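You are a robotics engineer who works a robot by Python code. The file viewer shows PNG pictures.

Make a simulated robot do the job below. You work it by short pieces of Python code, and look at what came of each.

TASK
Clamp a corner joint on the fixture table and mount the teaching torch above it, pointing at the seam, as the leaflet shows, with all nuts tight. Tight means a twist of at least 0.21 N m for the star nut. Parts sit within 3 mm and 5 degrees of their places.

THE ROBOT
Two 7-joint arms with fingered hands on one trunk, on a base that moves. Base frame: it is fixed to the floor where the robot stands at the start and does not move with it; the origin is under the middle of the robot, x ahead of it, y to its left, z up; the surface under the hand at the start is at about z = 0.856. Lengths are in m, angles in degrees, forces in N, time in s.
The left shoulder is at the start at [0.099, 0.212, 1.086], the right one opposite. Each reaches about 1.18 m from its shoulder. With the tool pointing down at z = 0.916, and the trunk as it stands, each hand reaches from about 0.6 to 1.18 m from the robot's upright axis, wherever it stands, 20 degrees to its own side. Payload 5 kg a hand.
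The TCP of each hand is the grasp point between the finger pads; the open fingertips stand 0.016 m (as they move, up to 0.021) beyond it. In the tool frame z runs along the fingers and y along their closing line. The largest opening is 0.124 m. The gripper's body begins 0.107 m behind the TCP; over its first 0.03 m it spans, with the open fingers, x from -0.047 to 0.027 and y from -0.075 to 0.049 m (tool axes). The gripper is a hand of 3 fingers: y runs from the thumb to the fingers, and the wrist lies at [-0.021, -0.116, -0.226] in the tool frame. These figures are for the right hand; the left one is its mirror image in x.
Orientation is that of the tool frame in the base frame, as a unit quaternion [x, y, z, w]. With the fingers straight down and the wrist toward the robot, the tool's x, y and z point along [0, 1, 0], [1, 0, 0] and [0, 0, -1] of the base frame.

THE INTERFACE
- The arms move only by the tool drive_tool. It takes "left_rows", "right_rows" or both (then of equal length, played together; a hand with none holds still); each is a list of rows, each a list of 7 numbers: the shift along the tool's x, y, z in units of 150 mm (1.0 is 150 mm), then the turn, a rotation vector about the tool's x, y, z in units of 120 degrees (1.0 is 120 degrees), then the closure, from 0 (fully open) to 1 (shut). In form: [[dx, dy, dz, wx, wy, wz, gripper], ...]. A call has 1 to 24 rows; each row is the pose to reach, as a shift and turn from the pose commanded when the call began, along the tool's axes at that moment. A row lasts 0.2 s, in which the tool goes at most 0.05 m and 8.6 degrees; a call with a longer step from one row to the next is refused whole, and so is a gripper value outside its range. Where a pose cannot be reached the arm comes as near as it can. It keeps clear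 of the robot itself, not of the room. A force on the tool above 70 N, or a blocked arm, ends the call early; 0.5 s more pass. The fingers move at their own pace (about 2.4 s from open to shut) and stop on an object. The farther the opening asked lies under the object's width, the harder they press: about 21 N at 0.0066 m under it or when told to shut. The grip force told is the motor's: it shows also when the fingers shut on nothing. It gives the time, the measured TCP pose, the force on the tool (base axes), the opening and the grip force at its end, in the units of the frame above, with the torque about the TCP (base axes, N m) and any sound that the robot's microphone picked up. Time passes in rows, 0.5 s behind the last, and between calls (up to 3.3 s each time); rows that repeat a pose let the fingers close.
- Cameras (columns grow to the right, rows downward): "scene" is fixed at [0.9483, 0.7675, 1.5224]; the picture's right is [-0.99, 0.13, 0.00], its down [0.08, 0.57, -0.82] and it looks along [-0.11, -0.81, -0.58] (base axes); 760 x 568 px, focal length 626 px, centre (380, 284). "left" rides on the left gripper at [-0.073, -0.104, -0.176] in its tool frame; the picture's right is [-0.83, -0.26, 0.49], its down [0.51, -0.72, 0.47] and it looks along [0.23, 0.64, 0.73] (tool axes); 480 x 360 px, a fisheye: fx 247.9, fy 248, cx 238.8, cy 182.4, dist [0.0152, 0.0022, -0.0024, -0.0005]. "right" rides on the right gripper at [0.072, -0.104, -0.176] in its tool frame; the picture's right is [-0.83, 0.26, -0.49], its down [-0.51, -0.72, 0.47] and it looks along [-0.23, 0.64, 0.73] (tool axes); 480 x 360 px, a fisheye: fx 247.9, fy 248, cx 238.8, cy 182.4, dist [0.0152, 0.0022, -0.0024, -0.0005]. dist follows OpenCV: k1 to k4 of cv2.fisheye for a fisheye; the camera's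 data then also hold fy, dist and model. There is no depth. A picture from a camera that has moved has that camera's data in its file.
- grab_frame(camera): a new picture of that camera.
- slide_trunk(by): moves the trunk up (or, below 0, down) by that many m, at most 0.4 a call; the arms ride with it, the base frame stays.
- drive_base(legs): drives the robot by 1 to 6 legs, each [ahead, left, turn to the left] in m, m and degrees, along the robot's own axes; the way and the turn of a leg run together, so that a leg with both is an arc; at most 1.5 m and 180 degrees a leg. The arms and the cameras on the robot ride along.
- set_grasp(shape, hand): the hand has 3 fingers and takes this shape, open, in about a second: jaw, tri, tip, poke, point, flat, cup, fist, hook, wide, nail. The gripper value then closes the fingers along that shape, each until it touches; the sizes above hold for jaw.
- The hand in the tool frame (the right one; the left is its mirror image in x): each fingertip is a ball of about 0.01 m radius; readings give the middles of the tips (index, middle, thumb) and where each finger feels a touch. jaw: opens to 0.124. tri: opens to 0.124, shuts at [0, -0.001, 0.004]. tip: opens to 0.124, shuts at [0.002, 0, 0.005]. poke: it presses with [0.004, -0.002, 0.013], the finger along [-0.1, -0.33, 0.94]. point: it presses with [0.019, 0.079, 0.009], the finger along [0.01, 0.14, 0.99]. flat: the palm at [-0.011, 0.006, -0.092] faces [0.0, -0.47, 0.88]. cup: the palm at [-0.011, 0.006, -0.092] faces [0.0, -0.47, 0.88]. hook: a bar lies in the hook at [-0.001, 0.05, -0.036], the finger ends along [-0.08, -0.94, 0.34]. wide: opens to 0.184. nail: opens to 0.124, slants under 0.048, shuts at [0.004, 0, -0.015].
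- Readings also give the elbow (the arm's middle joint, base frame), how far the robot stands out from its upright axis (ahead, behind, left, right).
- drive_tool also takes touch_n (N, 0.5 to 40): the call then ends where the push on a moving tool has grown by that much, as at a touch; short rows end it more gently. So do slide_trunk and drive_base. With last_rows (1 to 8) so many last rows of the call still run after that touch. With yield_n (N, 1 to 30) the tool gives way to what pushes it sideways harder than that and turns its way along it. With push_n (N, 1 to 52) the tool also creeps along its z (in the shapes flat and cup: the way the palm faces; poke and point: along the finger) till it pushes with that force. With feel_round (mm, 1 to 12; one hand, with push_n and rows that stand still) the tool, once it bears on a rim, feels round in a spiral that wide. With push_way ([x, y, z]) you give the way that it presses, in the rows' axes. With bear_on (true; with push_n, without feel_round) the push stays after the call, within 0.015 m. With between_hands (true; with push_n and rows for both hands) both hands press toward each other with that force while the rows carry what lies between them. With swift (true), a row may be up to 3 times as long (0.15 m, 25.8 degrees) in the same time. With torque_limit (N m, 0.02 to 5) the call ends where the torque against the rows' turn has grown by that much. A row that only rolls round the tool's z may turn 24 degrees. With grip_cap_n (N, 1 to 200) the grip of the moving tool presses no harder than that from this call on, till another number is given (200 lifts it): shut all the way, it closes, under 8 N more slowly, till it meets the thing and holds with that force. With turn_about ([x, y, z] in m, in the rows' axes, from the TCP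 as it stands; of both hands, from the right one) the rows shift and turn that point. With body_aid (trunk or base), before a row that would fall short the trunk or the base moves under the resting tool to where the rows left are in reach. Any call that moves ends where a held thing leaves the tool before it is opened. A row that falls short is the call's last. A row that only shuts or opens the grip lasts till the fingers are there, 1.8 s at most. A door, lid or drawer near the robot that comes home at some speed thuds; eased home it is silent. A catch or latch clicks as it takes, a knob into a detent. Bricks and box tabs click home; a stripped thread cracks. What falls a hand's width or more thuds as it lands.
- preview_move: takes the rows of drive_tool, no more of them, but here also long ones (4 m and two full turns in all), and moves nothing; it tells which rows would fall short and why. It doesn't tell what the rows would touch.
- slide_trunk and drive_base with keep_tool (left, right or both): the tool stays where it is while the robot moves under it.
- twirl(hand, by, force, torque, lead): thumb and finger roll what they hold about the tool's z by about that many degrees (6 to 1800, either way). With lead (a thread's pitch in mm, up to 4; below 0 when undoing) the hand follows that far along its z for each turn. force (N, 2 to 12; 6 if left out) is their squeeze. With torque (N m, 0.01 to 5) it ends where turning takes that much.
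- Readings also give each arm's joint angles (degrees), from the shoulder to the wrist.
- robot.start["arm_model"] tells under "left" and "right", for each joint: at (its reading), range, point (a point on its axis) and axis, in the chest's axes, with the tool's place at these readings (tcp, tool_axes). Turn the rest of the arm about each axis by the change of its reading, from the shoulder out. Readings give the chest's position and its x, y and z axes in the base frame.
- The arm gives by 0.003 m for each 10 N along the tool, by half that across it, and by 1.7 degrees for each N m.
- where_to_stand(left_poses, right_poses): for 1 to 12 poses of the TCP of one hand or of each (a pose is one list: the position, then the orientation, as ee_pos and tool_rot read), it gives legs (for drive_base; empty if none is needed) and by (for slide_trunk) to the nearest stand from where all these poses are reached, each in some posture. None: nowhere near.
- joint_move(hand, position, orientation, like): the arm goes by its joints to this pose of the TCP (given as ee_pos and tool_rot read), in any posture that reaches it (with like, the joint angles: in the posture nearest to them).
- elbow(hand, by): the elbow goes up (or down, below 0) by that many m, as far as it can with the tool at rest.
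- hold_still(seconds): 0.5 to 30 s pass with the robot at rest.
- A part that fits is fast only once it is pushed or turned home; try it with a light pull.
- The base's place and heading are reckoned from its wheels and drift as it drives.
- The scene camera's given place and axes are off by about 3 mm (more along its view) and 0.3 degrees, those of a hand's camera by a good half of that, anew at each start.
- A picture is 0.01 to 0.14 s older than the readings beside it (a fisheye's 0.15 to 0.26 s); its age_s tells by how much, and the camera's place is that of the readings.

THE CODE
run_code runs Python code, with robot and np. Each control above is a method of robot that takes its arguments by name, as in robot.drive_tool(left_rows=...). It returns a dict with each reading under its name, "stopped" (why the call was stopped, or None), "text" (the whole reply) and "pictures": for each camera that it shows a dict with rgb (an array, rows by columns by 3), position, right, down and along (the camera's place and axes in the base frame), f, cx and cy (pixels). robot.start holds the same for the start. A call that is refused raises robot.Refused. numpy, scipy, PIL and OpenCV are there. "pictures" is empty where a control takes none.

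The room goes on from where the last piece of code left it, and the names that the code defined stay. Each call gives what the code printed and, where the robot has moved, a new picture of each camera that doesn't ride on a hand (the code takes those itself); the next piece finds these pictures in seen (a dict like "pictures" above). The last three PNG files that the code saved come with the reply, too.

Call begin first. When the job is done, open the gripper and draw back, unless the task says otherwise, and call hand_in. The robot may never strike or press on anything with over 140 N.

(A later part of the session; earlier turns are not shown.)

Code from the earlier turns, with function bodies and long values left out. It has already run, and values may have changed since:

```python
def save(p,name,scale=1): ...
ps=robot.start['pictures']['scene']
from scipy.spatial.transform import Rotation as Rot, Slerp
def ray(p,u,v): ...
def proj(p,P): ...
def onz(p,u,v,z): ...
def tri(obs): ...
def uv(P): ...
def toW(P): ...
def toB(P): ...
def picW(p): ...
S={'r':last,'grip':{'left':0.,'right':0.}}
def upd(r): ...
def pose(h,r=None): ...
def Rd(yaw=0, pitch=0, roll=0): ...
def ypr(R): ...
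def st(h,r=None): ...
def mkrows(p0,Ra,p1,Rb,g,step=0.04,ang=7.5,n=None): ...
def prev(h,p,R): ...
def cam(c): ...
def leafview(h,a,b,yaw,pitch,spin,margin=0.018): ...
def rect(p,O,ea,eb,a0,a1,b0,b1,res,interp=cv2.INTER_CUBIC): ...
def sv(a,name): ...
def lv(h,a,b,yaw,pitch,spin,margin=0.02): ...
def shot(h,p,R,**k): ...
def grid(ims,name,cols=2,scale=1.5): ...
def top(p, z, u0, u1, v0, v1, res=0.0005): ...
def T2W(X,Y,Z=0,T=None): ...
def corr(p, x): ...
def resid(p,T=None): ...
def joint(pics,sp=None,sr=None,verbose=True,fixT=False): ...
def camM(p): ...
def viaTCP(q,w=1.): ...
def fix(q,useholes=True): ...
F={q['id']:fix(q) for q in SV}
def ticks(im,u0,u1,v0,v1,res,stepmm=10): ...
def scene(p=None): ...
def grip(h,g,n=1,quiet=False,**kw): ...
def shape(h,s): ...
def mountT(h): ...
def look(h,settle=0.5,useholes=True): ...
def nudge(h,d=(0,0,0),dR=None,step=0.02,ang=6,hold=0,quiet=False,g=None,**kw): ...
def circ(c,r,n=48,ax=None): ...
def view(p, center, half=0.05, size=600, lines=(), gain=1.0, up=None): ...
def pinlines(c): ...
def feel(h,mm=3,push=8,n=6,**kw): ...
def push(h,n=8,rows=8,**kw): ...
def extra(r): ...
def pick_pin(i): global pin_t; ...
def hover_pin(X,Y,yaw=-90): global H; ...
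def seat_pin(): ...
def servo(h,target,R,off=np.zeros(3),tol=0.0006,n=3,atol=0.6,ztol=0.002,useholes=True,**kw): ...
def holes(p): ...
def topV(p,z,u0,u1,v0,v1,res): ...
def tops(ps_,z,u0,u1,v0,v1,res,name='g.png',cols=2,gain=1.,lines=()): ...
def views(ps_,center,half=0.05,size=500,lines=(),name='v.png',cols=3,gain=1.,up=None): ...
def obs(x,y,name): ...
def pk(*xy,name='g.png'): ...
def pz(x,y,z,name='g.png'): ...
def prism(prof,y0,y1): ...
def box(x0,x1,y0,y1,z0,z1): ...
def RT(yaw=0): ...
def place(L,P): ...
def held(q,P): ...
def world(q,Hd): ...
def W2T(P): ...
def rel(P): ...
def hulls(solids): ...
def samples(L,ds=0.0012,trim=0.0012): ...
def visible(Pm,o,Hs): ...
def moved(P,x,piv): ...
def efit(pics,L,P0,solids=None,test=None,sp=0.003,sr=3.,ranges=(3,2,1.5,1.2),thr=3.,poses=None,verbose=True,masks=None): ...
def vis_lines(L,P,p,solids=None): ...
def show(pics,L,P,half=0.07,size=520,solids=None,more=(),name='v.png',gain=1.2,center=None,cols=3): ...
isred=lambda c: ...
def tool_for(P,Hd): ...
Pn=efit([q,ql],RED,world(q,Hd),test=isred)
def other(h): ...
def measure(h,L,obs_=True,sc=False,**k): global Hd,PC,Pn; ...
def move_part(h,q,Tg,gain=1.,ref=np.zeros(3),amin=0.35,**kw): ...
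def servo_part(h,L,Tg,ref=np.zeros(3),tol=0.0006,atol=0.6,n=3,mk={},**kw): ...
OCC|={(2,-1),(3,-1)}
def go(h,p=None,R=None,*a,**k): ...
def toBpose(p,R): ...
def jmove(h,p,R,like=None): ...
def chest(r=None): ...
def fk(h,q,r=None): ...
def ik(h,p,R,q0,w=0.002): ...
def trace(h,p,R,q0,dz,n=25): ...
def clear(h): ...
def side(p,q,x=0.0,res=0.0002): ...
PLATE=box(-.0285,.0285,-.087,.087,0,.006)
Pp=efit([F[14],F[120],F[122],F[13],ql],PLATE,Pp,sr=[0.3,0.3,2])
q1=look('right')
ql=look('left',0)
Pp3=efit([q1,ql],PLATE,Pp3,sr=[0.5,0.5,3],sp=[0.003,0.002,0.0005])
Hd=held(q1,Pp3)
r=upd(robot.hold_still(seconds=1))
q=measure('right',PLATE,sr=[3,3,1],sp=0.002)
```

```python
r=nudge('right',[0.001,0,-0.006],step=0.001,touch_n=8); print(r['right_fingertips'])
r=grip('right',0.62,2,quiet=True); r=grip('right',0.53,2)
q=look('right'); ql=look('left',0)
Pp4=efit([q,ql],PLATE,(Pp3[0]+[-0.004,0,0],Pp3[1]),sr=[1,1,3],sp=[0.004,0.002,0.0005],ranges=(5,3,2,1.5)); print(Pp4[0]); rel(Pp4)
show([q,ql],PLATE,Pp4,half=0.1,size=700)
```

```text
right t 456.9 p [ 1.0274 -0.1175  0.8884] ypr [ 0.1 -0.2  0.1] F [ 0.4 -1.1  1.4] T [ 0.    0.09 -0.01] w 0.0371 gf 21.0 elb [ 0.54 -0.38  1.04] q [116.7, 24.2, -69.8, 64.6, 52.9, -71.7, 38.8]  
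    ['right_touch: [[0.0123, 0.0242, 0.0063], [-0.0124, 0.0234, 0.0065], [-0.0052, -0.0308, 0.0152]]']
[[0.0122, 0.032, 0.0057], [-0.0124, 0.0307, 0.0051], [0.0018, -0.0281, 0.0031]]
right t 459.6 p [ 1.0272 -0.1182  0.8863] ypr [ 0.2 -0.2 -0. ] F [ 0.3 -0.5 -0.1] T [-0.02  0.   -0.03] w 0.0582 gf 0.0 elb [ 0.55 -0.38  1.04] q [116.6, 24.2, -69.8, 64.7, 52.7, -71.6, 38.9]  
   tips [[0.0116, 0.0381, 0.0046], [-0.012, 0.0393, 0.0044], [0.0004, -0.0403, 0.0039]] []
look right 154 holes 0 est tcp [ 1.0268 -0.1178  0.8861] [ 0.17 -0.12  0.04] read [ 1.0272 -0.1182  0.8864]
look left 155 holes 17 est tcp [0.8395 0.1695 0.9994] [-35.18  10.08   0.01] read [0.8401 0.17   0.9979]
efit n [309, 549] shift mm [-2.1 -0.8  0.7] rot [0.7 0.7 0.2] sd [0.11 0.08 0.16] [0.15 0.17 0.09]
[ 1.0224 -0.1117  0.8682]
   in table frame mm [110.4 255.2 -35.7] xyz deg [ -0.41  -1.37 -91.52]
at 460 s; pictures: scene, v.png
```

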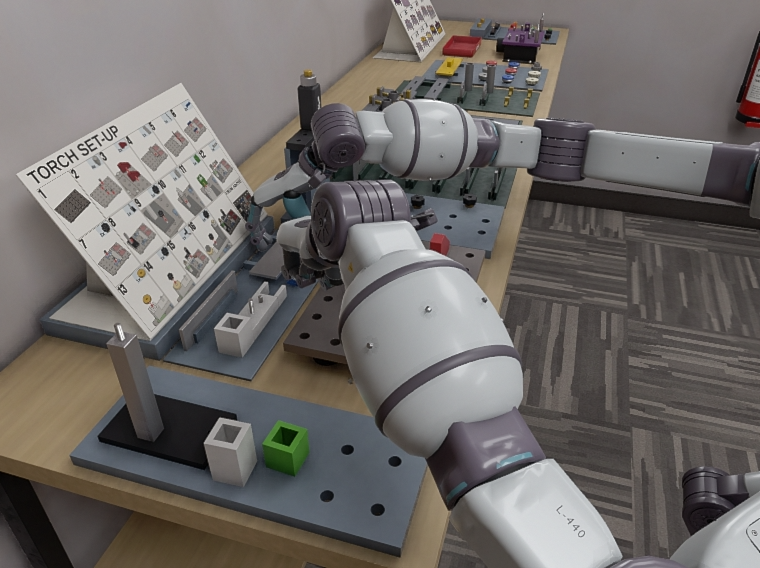

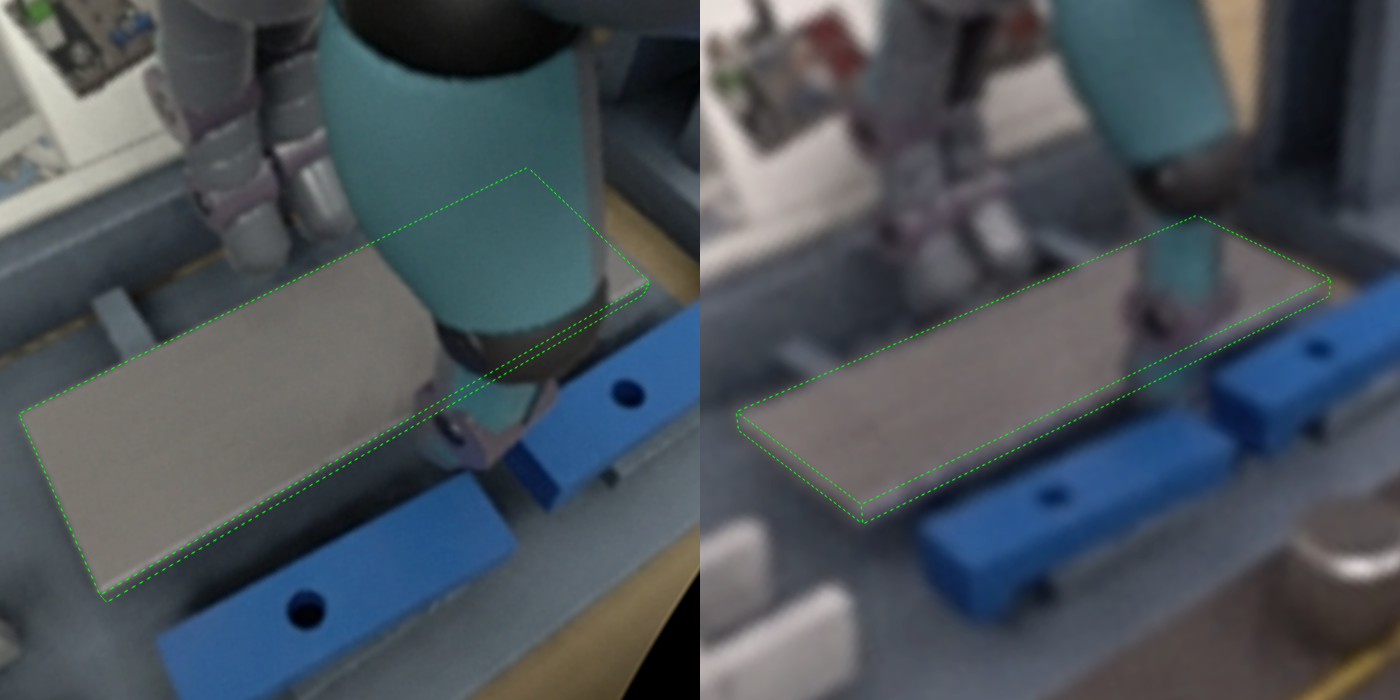

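```python
nudge('right',[-0.005,0,0.001],dR=Rot.from_euler('y',-1.0,degrees=True),g=0.51,hold=2,step=0.002)
r=nudge('right',[0,0,-0.004],step=0.001,touch_n=5); print(r['right_fingertips'])
r=nudge('right',[0.004,0,-0.001],step=0.001,touch_n=6); print(r['right_fingertips'])
r=nudge('right',[0,0,-0.009],step=0.001,touch_n=4); print(r['right_fingertips'])
q=look('right'); ql=look('left',0)
Pp4=efit([q,ql],PLATE,(Pp4[0]+[0.002,0,0],Pp4[1]),sr=[1,1,3],sp=[0.004,0.002,0.0005],ranges=(4,3,2,1.5)); print(Pp4[0]); rel(Pp4)
show([q,ql],PLATE,Pp4,half=0.1,size=700)
```

```text
right t 461.2 p [ 1.0227 -0.118   0.8876] ypr [0.2 0.5 0.2] F [0.6 0.4 0.8] T [ 0.03 -0.02  0.  ] w 0.0597 gf 0.0 elb [ 0.54 -0.38  1.03] q [116.2, 25.1, -69.7, 66.5, 52.1, -71.5, 40.0]  
right t 462.7 p [ 1.0232 -0.1169  0.8847] ypr [0.2 0.5 0.2] F [-0.6 -0.5  0. ] T [-0.   -0.01  0.01] w 0.0599 gf 0.2 elb [ 0.54 -0.39  1.03] q [116.0, 25.1, -69.7, 66.7, 51.9, -71.3, 40.1]  
[[0.0116, 0.0381, 0.0046], [-0.012, 0.0399, 0.005], [0.0005, -0.0408, 0.003]]
right t 464.0 p [ 1.0262 -0.1184  0.882 ] ypr [0.2 0.5 0.2] F [-1.2  0.8  1.1] T [-0.02  0.04 -0.01] w 0.0599 gf 0.1 elb [ 0.54 -0.38  1.03] q [115.9, 24.7, -69.6, 65.6, 51.9, -70.9, 39.5]  
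[[0.0116, 0.0381, 0.0046], [-0.012, 0.0399, 0.005], [0.0005, -0.0408, 0.003]]
right t 466.5 p [ 1.0264 -0.118   0.8736] ypr [0.2 0.7 0.2] F [-1.7  0.4  0.5] T [ 0.01 -0.02 -0.02] w 0.0601 gf 0.1 elb [ 0.54 -0.38  1.03] q [115.3, 24.8, -69.6, 65.8, 51.4, -70.4, 39.8]  
    ['right_touch: [-, [-0.012, 0.068, -0.011], -]']
[[0.0116, 0.0381, 0.0046], [-0.012, 0.0399, 0.005], [0.0003, -0.0404, 0.0038]]
look right 156 holes 0 est tcp [ 1.027  -0.1176  0.8733] [0.15 0.73 0.27] read [ 1.0264 -0.118   0.8735]
look left 157 holes 17 est tcp [0.8394 0.1695 0.9994] [-35.18  10.07   0.02] read [0.84   0.17   0.9979]
efit n [364, 555] shift mm [-0.4  0.6 -0.5] rot [-0.6 -0.3 -0.2] sd [0.11 0.08 0.17] [0.16 0.17 0.09]
[ 1.024  -0.1111  0.8677]
   in table frame mm [109.8 256.8 -36.2] xyz deg [  0.13  -1.05 -91.77]
at 467 s; pictures: scene, v.png
```

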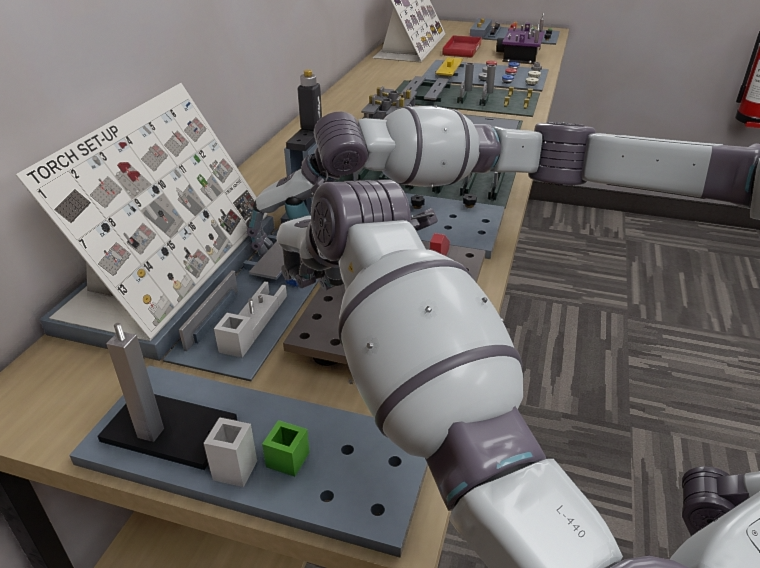

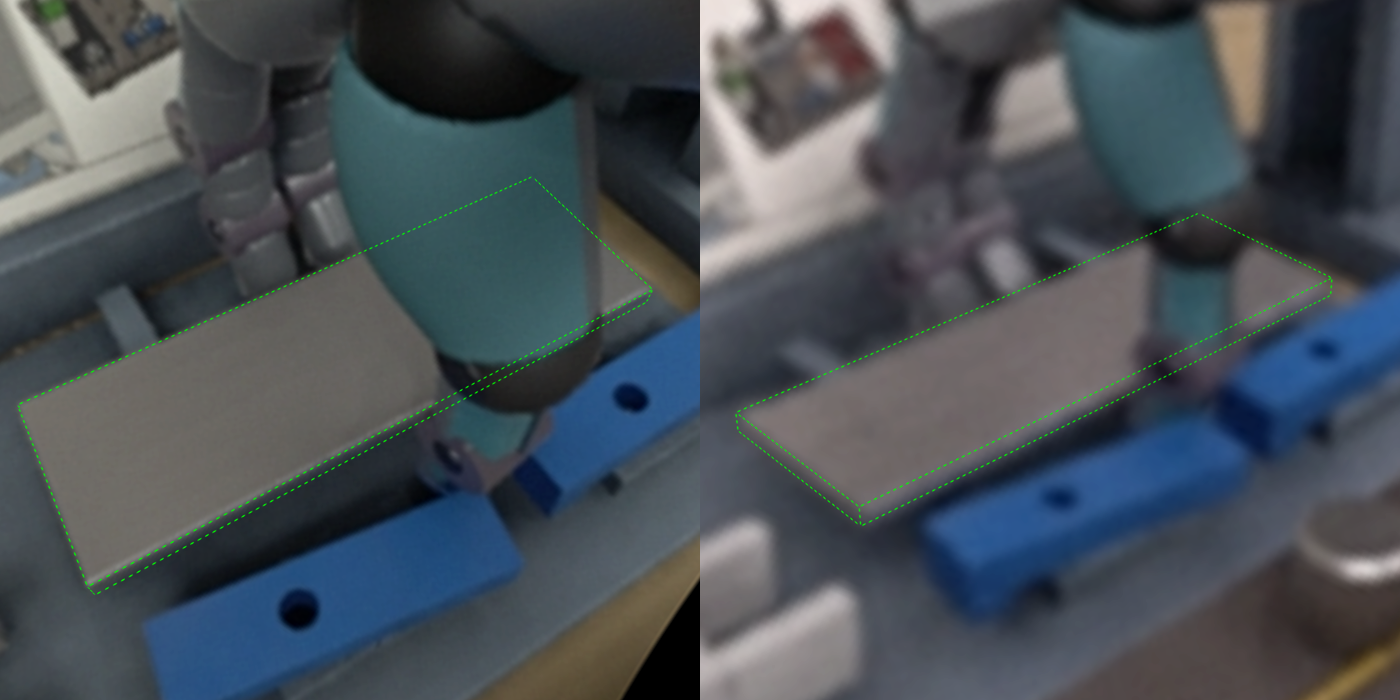

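```python
r=nudge('right',[-0.0008,0,0.002],step=0.001); 
r=grip('right',1.0,4,grip_cap_n=24)
q1=look('right'); ql=look('left',0)
Pp4=efit([q1,ql],PLATE,Pp4,sr=[0.5,0.5,3],sp=[0.003,0.002,0.0005]); Hd=held(q1,Pp4); print(Hd[0])
r=nudge('right',[0,0,0.008],step=0.002); print(r['right_fingertips'])
r=upd(robot.hold_still(seconds=4)); st('right'); print(extra(r),r['right_fingertips'])
q=measure('right',PLATE,sr=[3,3,1],sp=0.002)
show(PC,PLATE,Pn,half=0.1,size=700)
```

```text
right t 468.1 p [ 1.0264 -0.1187  0.8749] ypr [0.2 0.7 0.2] F [-0.5 -0.7 -0.6] T [-0.01  0.03  0.  ] w 0.0609 gf 0.1 elb [ 0.54 -0.38  1.03] q [116.2, 25.1, -70.8, 65.9, 52.3, -70.1, 40.2]  
right t 469.8 p [ 1.026  -0.1186  0.8748] ypr [0.2 0.5 0.2] F [-0.7 -1.2  0.2] T [-0.03  0.03 -0.03] w 0.049 gf 21.8 elb [ 0.54 -0.38  1.03] q [116.2, 25.0, -70.9, 65.9, 52.4, -70.3, 40.2]  
   tips [[0.0121, 0.0332, 0.0053], [-0.0121, 0.032, 0.0046], [0.0005, -0.0378, 0.0022]] ['right_touch: [[0.0121, 0.0263, 0.0047], [-0.0126, 0.0244, 0.0058], [0.0008, -0.0299, 0.0028]]']
look right 158 holes 0 est tcp [ 1.0261 -0.1182  0.8747] [0.17 0.6  0.25] read [ 1.026  -0.1186  0.8748]
look left 159 holes 17 est tcp [0.8395 0.1694 0.9994] [-35.18  10.06   0.02] read [0.8402 0.1699 0.9978]
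efit n [332, 436] shift mm [-0.9 -0.5 -0.2] rot [0.5 0.3 0.2] sd [0.12 0.08 0.16] [0.15 0.17 0.09]
[ 0.0066 -0.0031  0.0072]
right t 471.9 p [ 1.0262 -0.1178  0.883 ] ypr [0.2 0.5 0.2] F [ 0.2  0.6 -3.4] T [0.01 0.02 0.  ] w 0.0491 gf 20.9 elb [ 0.54 -0.38  1.03] q [116.6, 24.9, -70.6, 66.0, 52.5, -70.8, 40.0]  
    ['right_touch: [[0.0129, 0.026, 0.0053], [-0.0117, 0.0252, 0.0043], [-0.0008, -0.03, 0.0034]]']
[[0.0121, 0.0332, 0.0053], [-0.0121, 0.0322, 0.0051], [0.0005, -0.0378, 0.0022]]
right t 475.9 p [ 1.026  -0.1178  0.8828] ypr [0.2 0.5 0.2] F [-0.5  0.9 -4.6] T [-0.04  0.01 -0.02] w 0.0491 gf 20.8 elb [ 0.54 -0.38  1.03] q [116.6, 24.9, -70.6, 66.0, 52.5, -70.8, 40.0]  
['right_touch: [[0.0128, 0.0263, 0.0047], [-0.0119, 0.0266, 0.005], [-0.0006, -0.0301, 0.003]]'] [[0.0121, 0.0332, 0.0053], [-0.0121, 0.0322, 0.0051], [0.0005, -0.0378, 0.0022]]
look right 160 holes 0 est tcp [ 1.0258 -0.1174  0.8822] [0.16 0.57 0.2 ] read [ 1.0261 -0.1179  0.8828]
look left 161 holes 17 est tcp [0.8399 0.1694 0.999 ] [-35.18  10.02   0.02] read [0.8411 0.1703 0.9986]
efit n [322, 447] shift mm [-0.3 -0.1 -0.3] rot [-1.3  0.2  0.4] sd [0.11 0.08 0.17] [0.16 0.17 0.09]
   in table frame mm [109.7 255.3 -29.2] xyz deg [  0.94  -1.52 -91.19]
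at 476 s; pictures: scene, v.png
```

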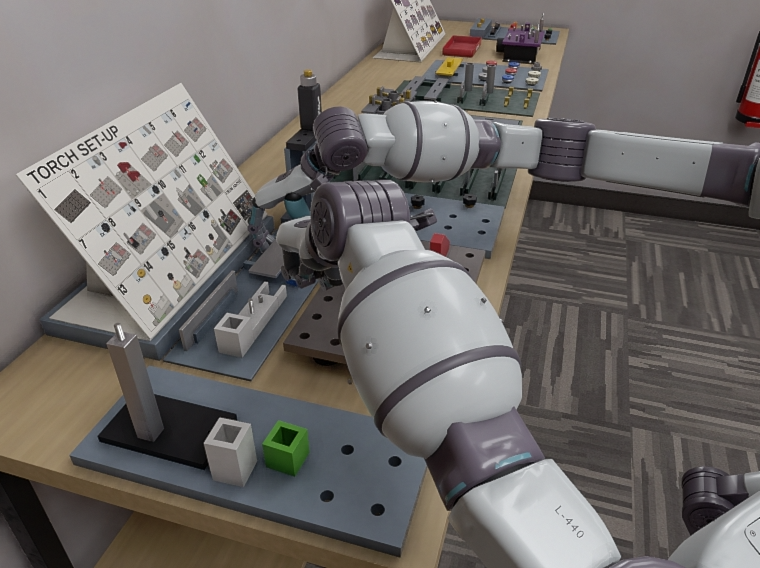

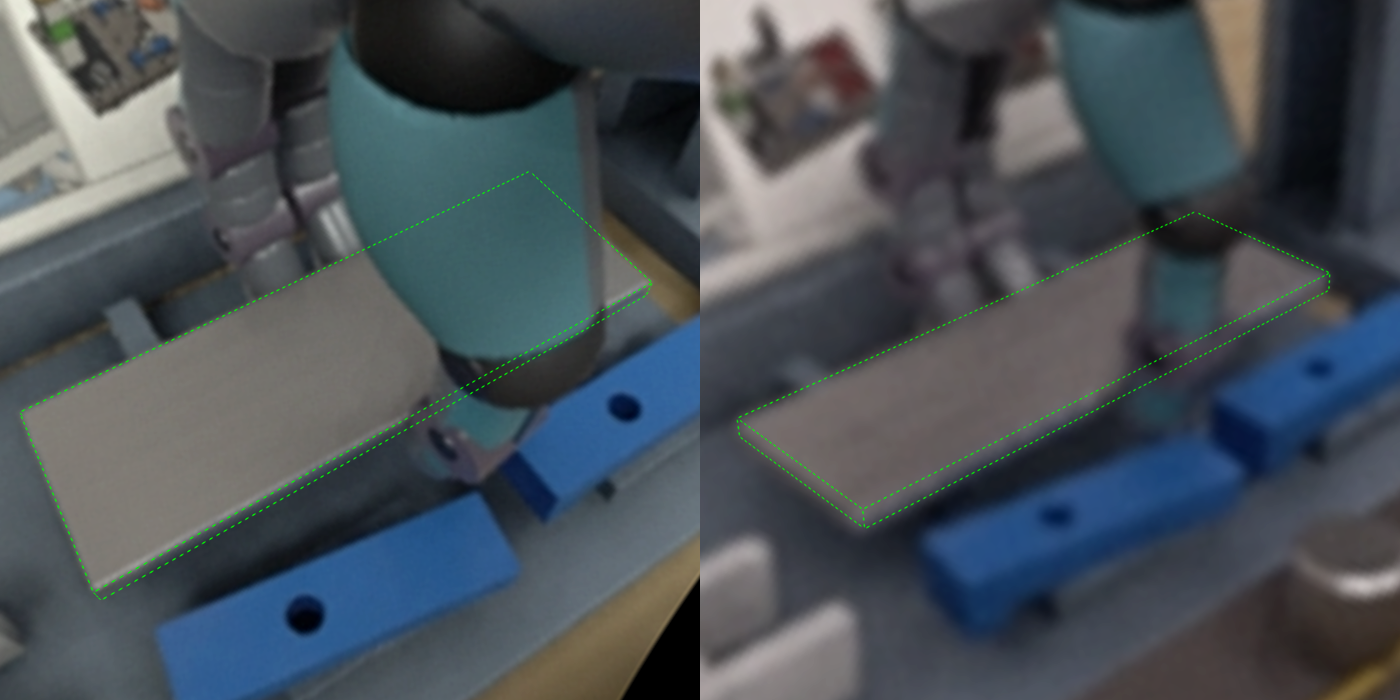

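```python
def chk(h): r=S['r']; print('   w',r[h+'_grip_width'],r.get(h+'_touch'))
nudge('right',[-0.002,0,0.03],step=0.005,quiet=True); chk('right')
nudge('right',[-0.01,0.01,0.085],step=0.012,quiet=True); chk('right')
go('left',[0.78,0.2,1.01],Rd(-40,10),quiet=True)
Tg=(T2W(0.0415,0.0,0.085),RT(0)); p,R=tool_for(Tg,Hd); print(p,ypr(R)); print(prev('right',p-[0,0,0.075],R)['text'][:200])
go('right',[0.86,-0.06,0.998],pose('right')[1],step=0.015,quiet=True); chk('right')
go('right',p,R,step=0.012,ang=4); clear('right')
q=measure('right',PLATE,sr=[2,2,2],sp=0.002)
show(PC,PLATE,Pn,half=0.11,size=700)
```

```text
w 0.0484 [[0.0122, 0.0261, 0.0046], [-0.0118, 0.0258, 0.0047], [-0.0009, -0.03, 0.0027]]
   w 0.0484 [[0.0121, 0.0258, 0.0053], [-0.012, 0.0258, 0.0052], [-0.0016, -0.0303, 0.0028]]
[ 0.7732 -0.0415  0.9964] [91.3169  2.1074  1.1211]
every row is in reach
right fingertips at the last pose, as now bent (base frame): [[0.805, -0.066, 0.916], [0.827, -0.076, 0.915], [0.789, -0.137, 0.915]]
   w 0.049 [[0.0128, 0.0257, 0.0049], [-0.0112, 0.0254, 0.0038], [-0.0002, -0.0308, 0.0036]]
right t 488.6 p [ 0.7746 -0.0399  0.9959] ypr [91.   2.1  1. ] F [-0.5  0.3 -4.4] T [-0.03 -0.03 -0.02] w 0.0485 gf 20.8 elb [ 0.51 -0.44  1.03] q [113.9, 32.7, -56.7, 87.8, 103.5, -85.7, -36.5]  
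    ['right_touch: [[0.0132, 0.026, 0.0043], [-0.0122, 0.0246, 0.0039], [-0.0007, -0.0311, 0.003]]']
    right elbow [ 0.51 -0.44  1.03] wrist [ 0.8  -0.16  1.22] lowest over bench 1.007
look right 162 holes 6 est tcp [ 0.7717 -0.0385  0.9948] [91.01  2.26  1.14] read [ 0.7746 -0.0398  0.9958]
look left 163 holes 17 est tcp [0.7811 0.1986 1.01  ] [-39.92   9.86  -0.23] read [0.7833 0.1998 1.0101]
efit n [365, 504] shift mm [ 0.2 -0.4 -0.8] rot [ 1.9 -3.1 -0.2] sd [0.08 0.07 0.06] [0.14 0.06 0.06]
   in table frame mm [38.7 -1.2 82.6] xyz deg [ 3.04  2.06 -0.44]
at 489 s; pictures: scene, v.png
```

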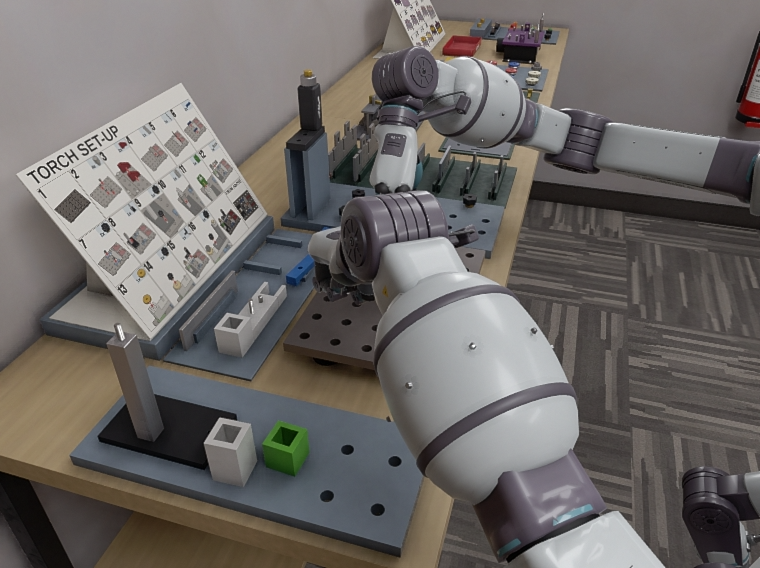

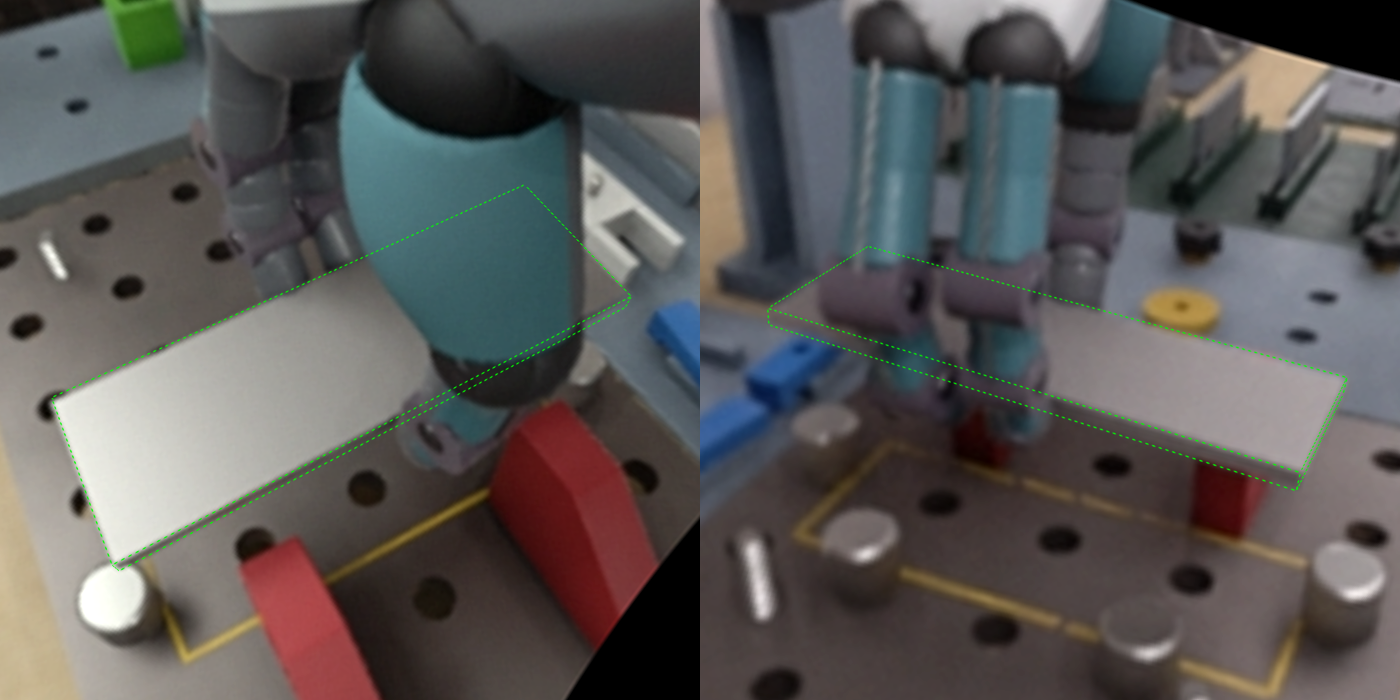

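```python
Tg=(T2W(0.043,0.0,0.065),RT(0)); move_part('right',q,Tg,step=0.008,touch_n=4)
q=measure('right',PLATE,sr=[2,2,2],sp=0.002)
Tg=(T2W(0.043,0.0,0.029),RT(0))
move_part('right',q,Tg,step=0.006,touch_n=4)
q=servo_part('right',PLATE,Tg,mk=dict(sr=2,sp=0.002),touch_n=4,tol=0.0006,atol=0.8); chk('right')
show(PC,PLATE,Pn,half=0.11,size=700)
```

```text
look right 164 holes 6 est tcp [ 0.7746 -0.0442  0.9775] [91.9   0.    4.21] read [ 0.7769 -0.0444  0.9774]
look left 165 holes 17 est tcp [0.781  0.1986 1.0101] [-39.92   9.89  -0.21] read [0.7833 0.1999 1.01  ]
efit n [346, 495] shift mm [-0.4  0.3 -1. ] rot [-0.   0.  -0.2] sd [0.08 0.06 0.07] [0.15 0.07 0.06]
   in table frame mm [44.5  0.9 64.7] xyz deg [-0.01 -0.27  0.24]
look right 166 holes 7 est tcp [ 0.773  -0.0436  0.9412] [91.67  0.28  4.28] read [ 0.7743 -0.0439  0.941 ]
look left 167 holes 16 est tcp [0.781  0.1987 1.01  ] [-39.89   9.89  -0.22] read [0.7833 0.1998 1.0101]
efit n [320, 473] shift mm [-0.1  0.4  0.1] rot [-0.5 -0.4  0.6] sd [0.07 0.06 0.08] [0.16 0.08 0.06]
   in table frame mm [43.5 -0.9 28.5] xyz deg [ 0.27 -0.44  0.57]
   err [0.9 0.5 0.5] 0.77
look right 168 holes 7 est tcp [ 0.7734 -0.0428  0.9408] [91.17  0.8   4.41] read [ 0.7748 -0.0433  0.941 ]
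look left 169 holes 17 est tcp [0.7811 0.1986 1.0099] [-39.9    9.88  -0.23] read [0.7832 0.1999 1.0101]
efit n [308, 482] shift mm [ 0.  -0.1 -0. ] rot [-0.  -0.1 -0.1] sd [0.08 0.06 0.08] [0.16 0.08 0.06]
   in table frame mm [42.7 -0.5 28. ] xyz deg [ 0.18  0.06 -0.04]
   err [ 0.5 -0.3  1. ] 0.19
look right 170 holes 6 est tcp [ 0.7738 -0.0428  0.9423] [91.14  0.75  4.44] read [ 0.775  -0.0434  0.942 ]
look left 171 holes 16 est tcp [0.781  0.1986 1.01  ] [-39.9    9.88  -0.22] read [0.7832 0.1999 1.0101]
efit n [318, 492] shift mm [0.  0.  0.1] rot [ 0.1 -0.  -0. ] sd [0.08 0.06 0.08] [0.16 0.08 0.06]
   in table frame mm [42.6 -0.1 29.7] xyz deg [ 0.2   0.09 -0.06]
   err [ 0.1 -0.4 -0.7] 0.22
   w 0.0485 [[0.0134, 0.026, 0.0049], [-0.012, 0.0245, 0.0039], [-0.0002, -0.0306, 0.0025]]
at 496 s; pictures: scene, v.png
```

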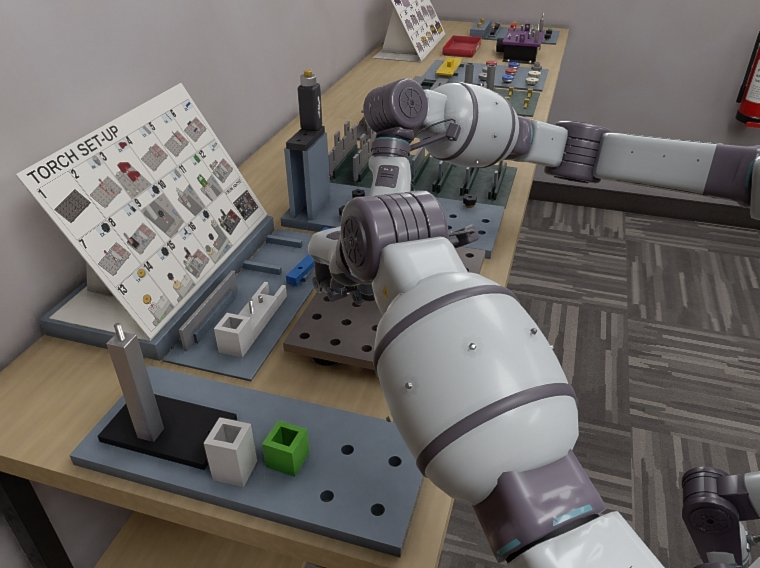

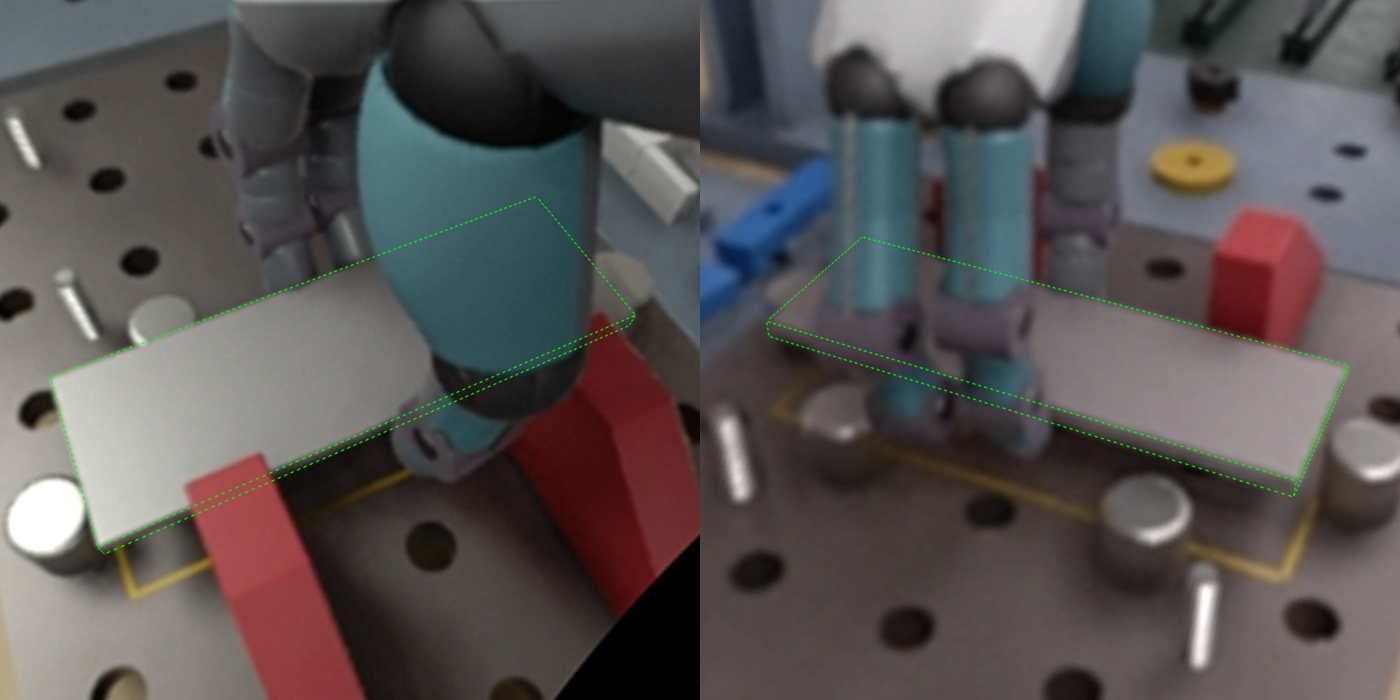

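```python
r=nudge('right',[0,0,-0.024],step=0.0015,touch_n=2.5); chk('right')
q=measure('right',PLATE,sr=2,sp=0.002)
show(PC,PLATE,Pn,half=0.11,size=700)
```

```text
right t 499.6 p [ 0.7741 -0.0431  0.9223] ypr [91.2  0.7  4.4] F [ 1.   0.5 -4.5] T [-0.01 -0.05  0.02] w 0.0485 gf 21.1 elb [ 0.51 -0.44  1.  ] q [110.0, 32.8, -59.5, 86.6, 102.5, -84.2, -38.7] STOP: stopped in row 17 (right hand): the force on the tool changed by as much as was asked; the commanded pose now lies on the row's line, as far along as the tool got
    ['right_touch: [[0.0134, 0.0267, 0.0055], [-0.0125, 0.0248, 0.0056], [-0.0001, -0.0311, 0.0029]]']
   w 0.0485 [[0.0134, 0.0267, 0.0055], [-0.0125, 0.0248, 0.0056], [-0.0001, -0.0311, 0.0029]]
look right 172 holes 7 est tcp [ 0.7734 -0.0428  0.9229] [91.16  0.74  4.41] read [ 0.7742 -0.0432  0.9223]
look left 173 holes 16 est tcp [0.781  0.1986 1.01  ] [-39.9    9.89  -0.22] read [0.7833 0.1998 1.0101]
efit n [280, 468] shift mm [ 0.   0.2 -0.6] rot [-0.2 -0.1  0. ] sd [0.07 0.06 0.08] [0.15 0.09 0.07]
   in table frame mm [42.4 -0.4  9.7] xyz deg [ 0.3  -0.14 -0.  ]
at 500 s; pictures: scene, v.png
```

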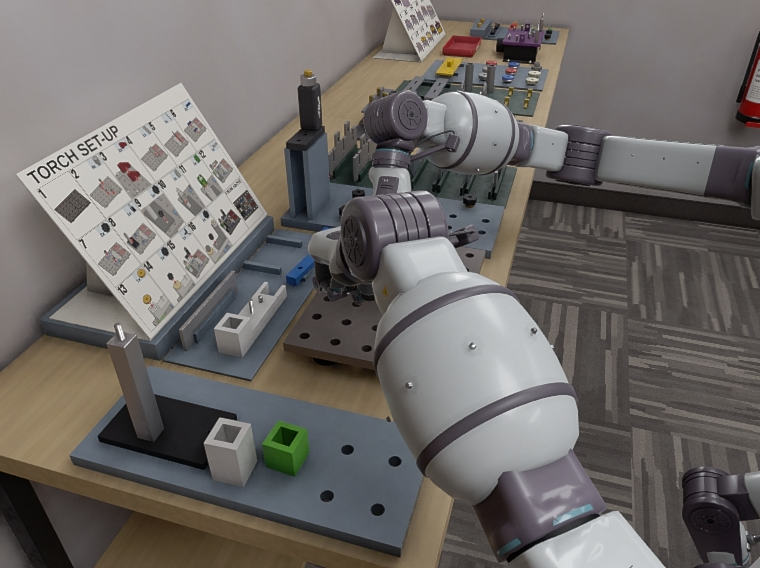

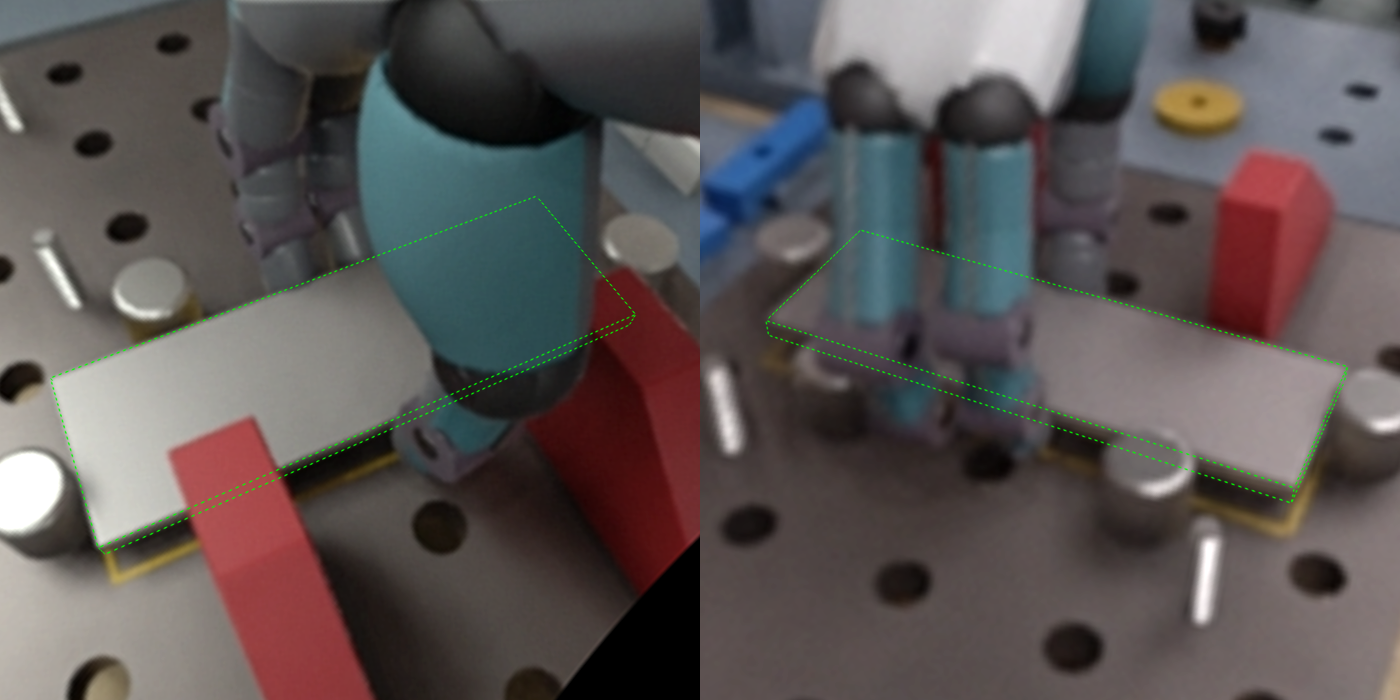

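```python
for c in(6,3,1.5):
    r=grip('right',1.0,4,grip_cap_n=c)
r=grip('right',0.54,2); r=grip('right',0.46,2,grip_cap_n=21)
q=look('right'); ql=look('left',0)
P0=(T2W(0.0424,0,0),RT(0)); Pn=efit([q,ql],PLATE,P0,sr=[2,2,2],sp=0.002); rel(Pn)
show([q,ql],PLATE,Pn,half=0.11,size=700)
```

```text
right t 501.3 p [ 0.7738 -0.0434  0.9224] ypr [91.1  0.7  4.4] F [ 1.6  0.2 -1.9] T [-0.01 -0.09 -0.03] w 0.0491 gf 6.5 elb [ 0.51 -0.44  1.  ] q [109.9, 32.9, -59.5, 86.7, 102.5, -84.2, -38.6]  
   tips [[0.0118, 0.0325, 0.0053], [-0.0126, 0.0329, 0.0051], [0.0003, -0.0391, 0.0036]] ['right_touch: [[0.0119, 0.0264, 0.0041], [-0.013, 0.0268, 0.0076], [-0.0006, -0.0313, 0.0047]]']
right t 502.6 p [ 0.774  -0.0435  0.924 ] ypr [91.2  0.6  4.3] F [ 0.1 -0.6  1.9] T [-0.02  0.01  0.02] w 0.0442 gf 3.4 elb [ 0.5  -0.44  1.  ] q [110.1, 32.8, -59.5, 86.6, 102.6, -84.4, -38.6]  
   tips [[0.0119, 0.029, 0.0053], [-0.0116, 0.0312, 0.004], [-0.0003, -0.0344, 0.0025]] ['right_touch: [-, [-0.013, 0.0258, 0.0119], [-0.001, -0.031, 0.012]]']
right t 503.5 p [ 0.774  -0.0433  0.9242] ypr [91.2  0.6  4.3] F [-0.4  0.1  2.7] T [-0.05 -0.04 -0.01] w 0.0427 gf 1.3 elb [ 0.5  -0.44  1.  ] q [110.1, 32.8, -59.5, 86.6, 102.6, -84.4, -38.6]  
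   tips [[0.0121, 0.0283, 0.0051], [-0.0113, 0.0297, 0.0053], [-0.0003, -0.0344, 0.0025]] ['right_touch: [-, [-0.013, 0.0248, 0.0116], [-0.0005, -0.0309, 0.0119]]']
right t 505.1 p [ 0.774  -0.0432  0.9242] ypr [91.2  0.6  4.3] F [ 0.  -0.3  0.7] T [ 0.   -0.01 -0.01] w 0.0569 gf 0.0 elb [ 0.5  -0.44  1.  ] q [110.0, 32.8, -59.4, 86.6, 102.6, -84.4, -38.5]  
   tips [[0.0117, 0.0373, 0.0049], [-0.0127, 0.0378, 0.0041], [-0.0001, -0.0402, 0.0031]] []
right t 506.1 p [ 0.774  -0.0433  0.9243] ypr [91.1  0.6  4.2] F [0.1 0.  0.5] T [-0.01 -0.    0.  ] w 0.0655 gf 0.1 elb [ 0.5  -0.44  1.  ] q [110.1, 32.8, -59.4, 86.6, 102.6, -84.4, -38.5]  
   tips [[0.0123, 0.0439, 0.0055], [-0.0119, 0.0425, 0.0041], [0.0002, -0.0445, 0.0031]] []
look right 174 holes 7 est tcp [ 0.7723 -0.0429  0.925 ] [91.16  0.74  4.43] read [ 0.774  -0.0433  0.9243]
look left 175 holes 16 est tcp [0.7806 0.1987 1.0104] [-39.9    9.89  -0.21] read [0.7829 0.1998 1.0104]
efit n [295, 482] shift mm [-0.3 -0.4 -0.4] rot [-0.3 -0.2  0. ] sd [0.09 0.06 0.08] [0.15 0.09 0.06]
   in table frame mm [42.8 -0.3 -0.4] xyz deg [ 0.16 -0.26  0.05]
at 507 s; pictures: scene, v.png
```

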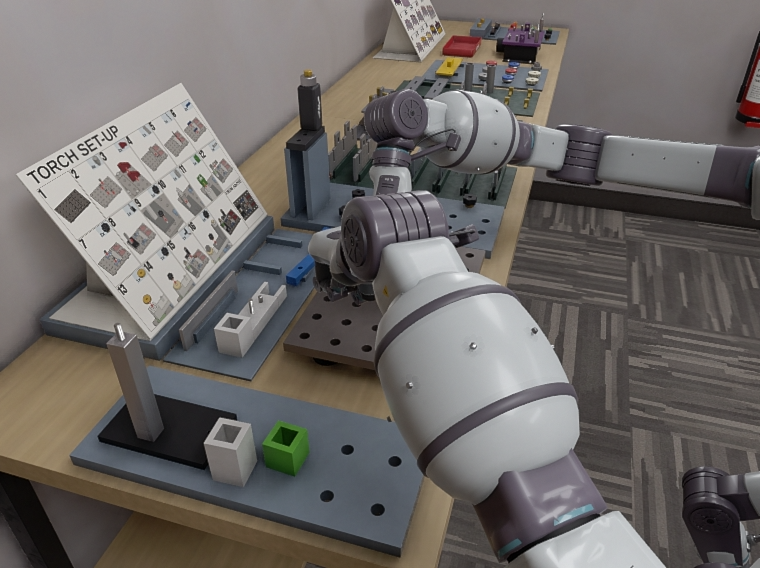

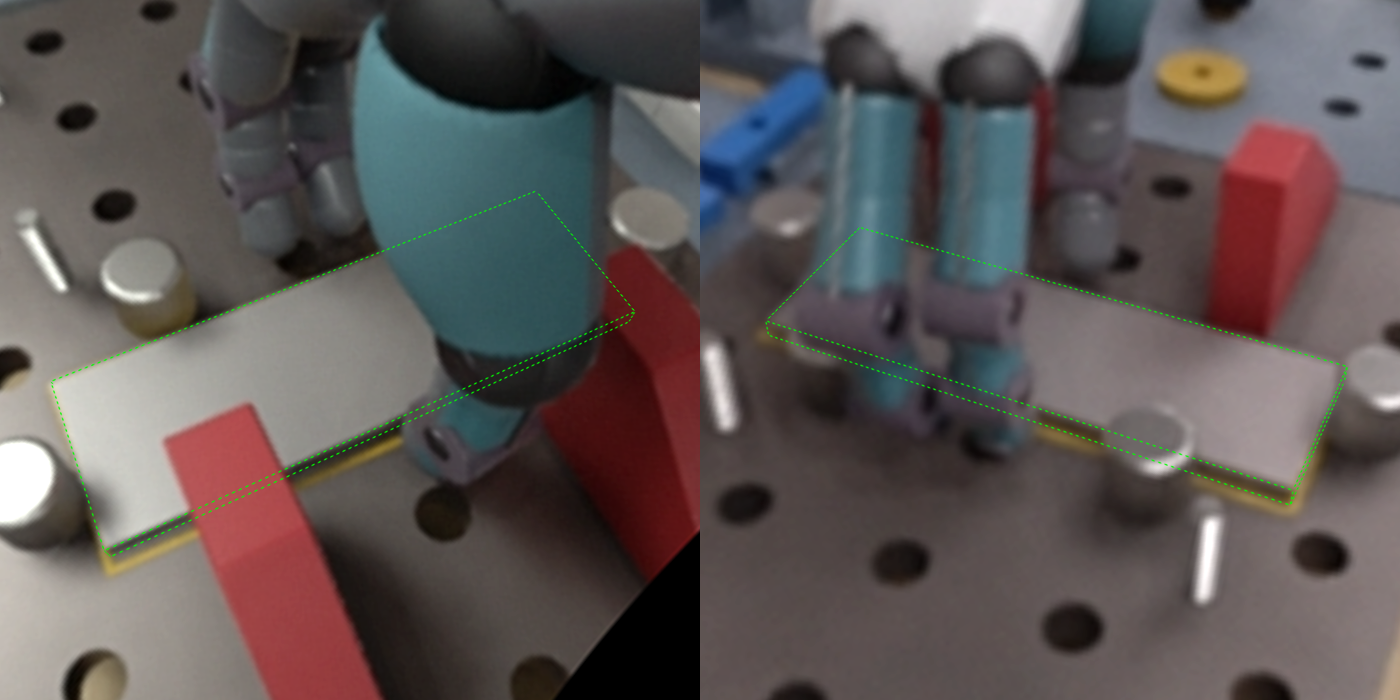

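```python
r=nudge('right',[-0.004,0.006,-0.0008],step=0.002,touch_n=5)
r=nudge('right',[0,0.009,0],step=0.001,touch_n=9)
q=look('right'); ql=look('left',0)
Pn=efit([q,ql],PLATE,(T2W(0.041,0,0),RT(0)),sr=[0.5,0.5,2],sp=0.002); rel(Pn)
```

```text
right t 507.9 p [ 0.7703 -0.0365  0.9236] ypr [91.2  0.9  4.2] F [ 0.3 -2.4  2.2] T [ 0.1  -0.03 -0.02] w 0.0666 gf 0.0 elb [ 0.51 -0.44  1.  ] q [109.7, 32.7, -59.4, 87.5, 102.2, -83.9, -37.8]  
    ['right_touch: [-, [-0.0174, 0.0407, 0.0161], [-0.0008, -0.0374, 0.0097]]']
right t 510.2 p [ 0.7699 -0.0278  0.9222] ypr [91.1  0.4  4.3] F [-0.5 -5.2  5.5] T [-0.19  0.01 -0.03] w 0.0687 gf 0.0 elb [ 0.51 -0.44  1.  ] q [110.0, 31.8, -59.7, 87.1, 101.7, -84.0, -37.2]  
    ['right_touch: [-, [-0.0187, 0.0416, 0.0158], [-0.0014, -0.0424, 0.0111]]']
look right 176 holes 6 est tcp [ 0.7686 -0.0289  0.9234] [91.1   0.4   4.38] read [ 0.77   -0.0283  0.9225]
look left 177 holes 16 est tcp [0.7802 0.198  1.0108] [-39.91   9.91  -0.14] read [0.781  0.1988 1.0111]
efit n [286, 471] shift mm [-0.1  0.4  0.1] rot [-0.8 -0.   0.1] sd [0.08 0.06 0.09] [0.16 0.09 0.07]
   in table frame mm [40.6 -0.1  0.1] xyz deg [-0.   -0.85  0.11]
at 511 s; pictures: scene
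```

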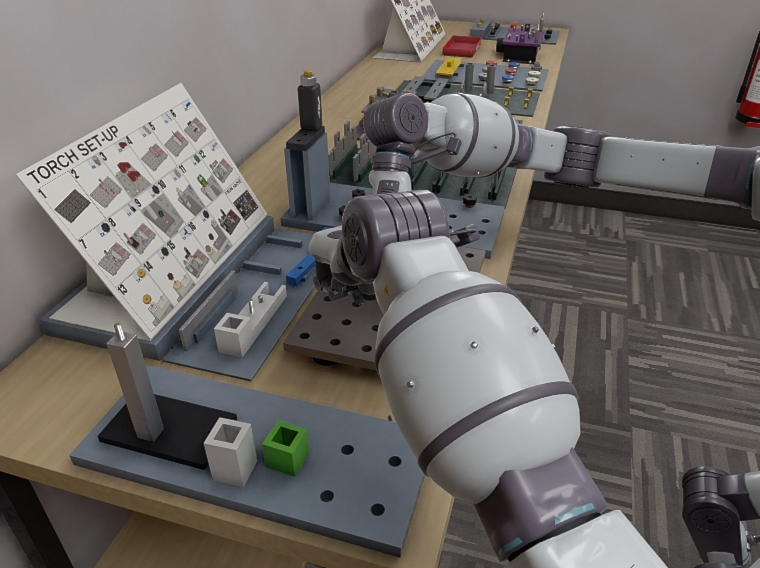

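```python
nudge('right',[0,-0.008,0.004],step=0.003,quiet=True); nudge('right',[0,0,0.10],step=0.02,quiet=True)
OCC|={(1,1),(1,0),(1,-1)}
FLAT=Pn
go('right',[0.80,-0.16,1.04],Rd(30,10),quiet=True); shape('right','fist'); clear('right')
a=look('right')
go('left',[0.97,0.21,1.0],Rd(0,0),quiet=True); b=look('left'); clear('left')
go('left',[1.03,0.2,1.0],Rd(-25,0),quiet=True); c=look('left'); clear('left')
go('left',[0.93,0.16,1.02],Rd(10,5),quiet=True); d=look('left')
tops([a,b,c,d,F[13],scene(ps)],0.905,1.0,1.11,-0.02,0.22,0.0003,cols=2,gain=1.3)
```

```text
right elbow [ 0.42 -0.56  1.05] wrist [ 0.68 -0.26  1.24] lowest over bench 1.052
look right 178 holes 16 est tcp [ 0.7989 -0.1615  1.0387] [30.04 10.25  0.02] read [ 0.8005 -0.1621  1.0402]
look left 179 holes 4 est tcp [0.968  0.2103 1.0003] [-0.04  0.09 -0.08] read [0.9687 0.2102 1.0004]
    left elbow [0.5  0.47 1.09] wrist [0.85 0.23 1.22] lowest over bench 1.053
look left 180 holes 2 est tcp [1.0325 0.1989 0.9996] [-25.09   0.07  -0.08] read [1.0324 0.1999 0.9999]
    left elbow [0.54 0.41 1.1 ] wrist [0.94 0.27 1.23] lowest over bench 1.006
look left 181 holes 4 est tcp [0.93   0.1586 1.0192] [10.32  4.9   0.13] read [0.9298 0.1581 1.0192]
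at 524 s; pictures: scene, g.png
```

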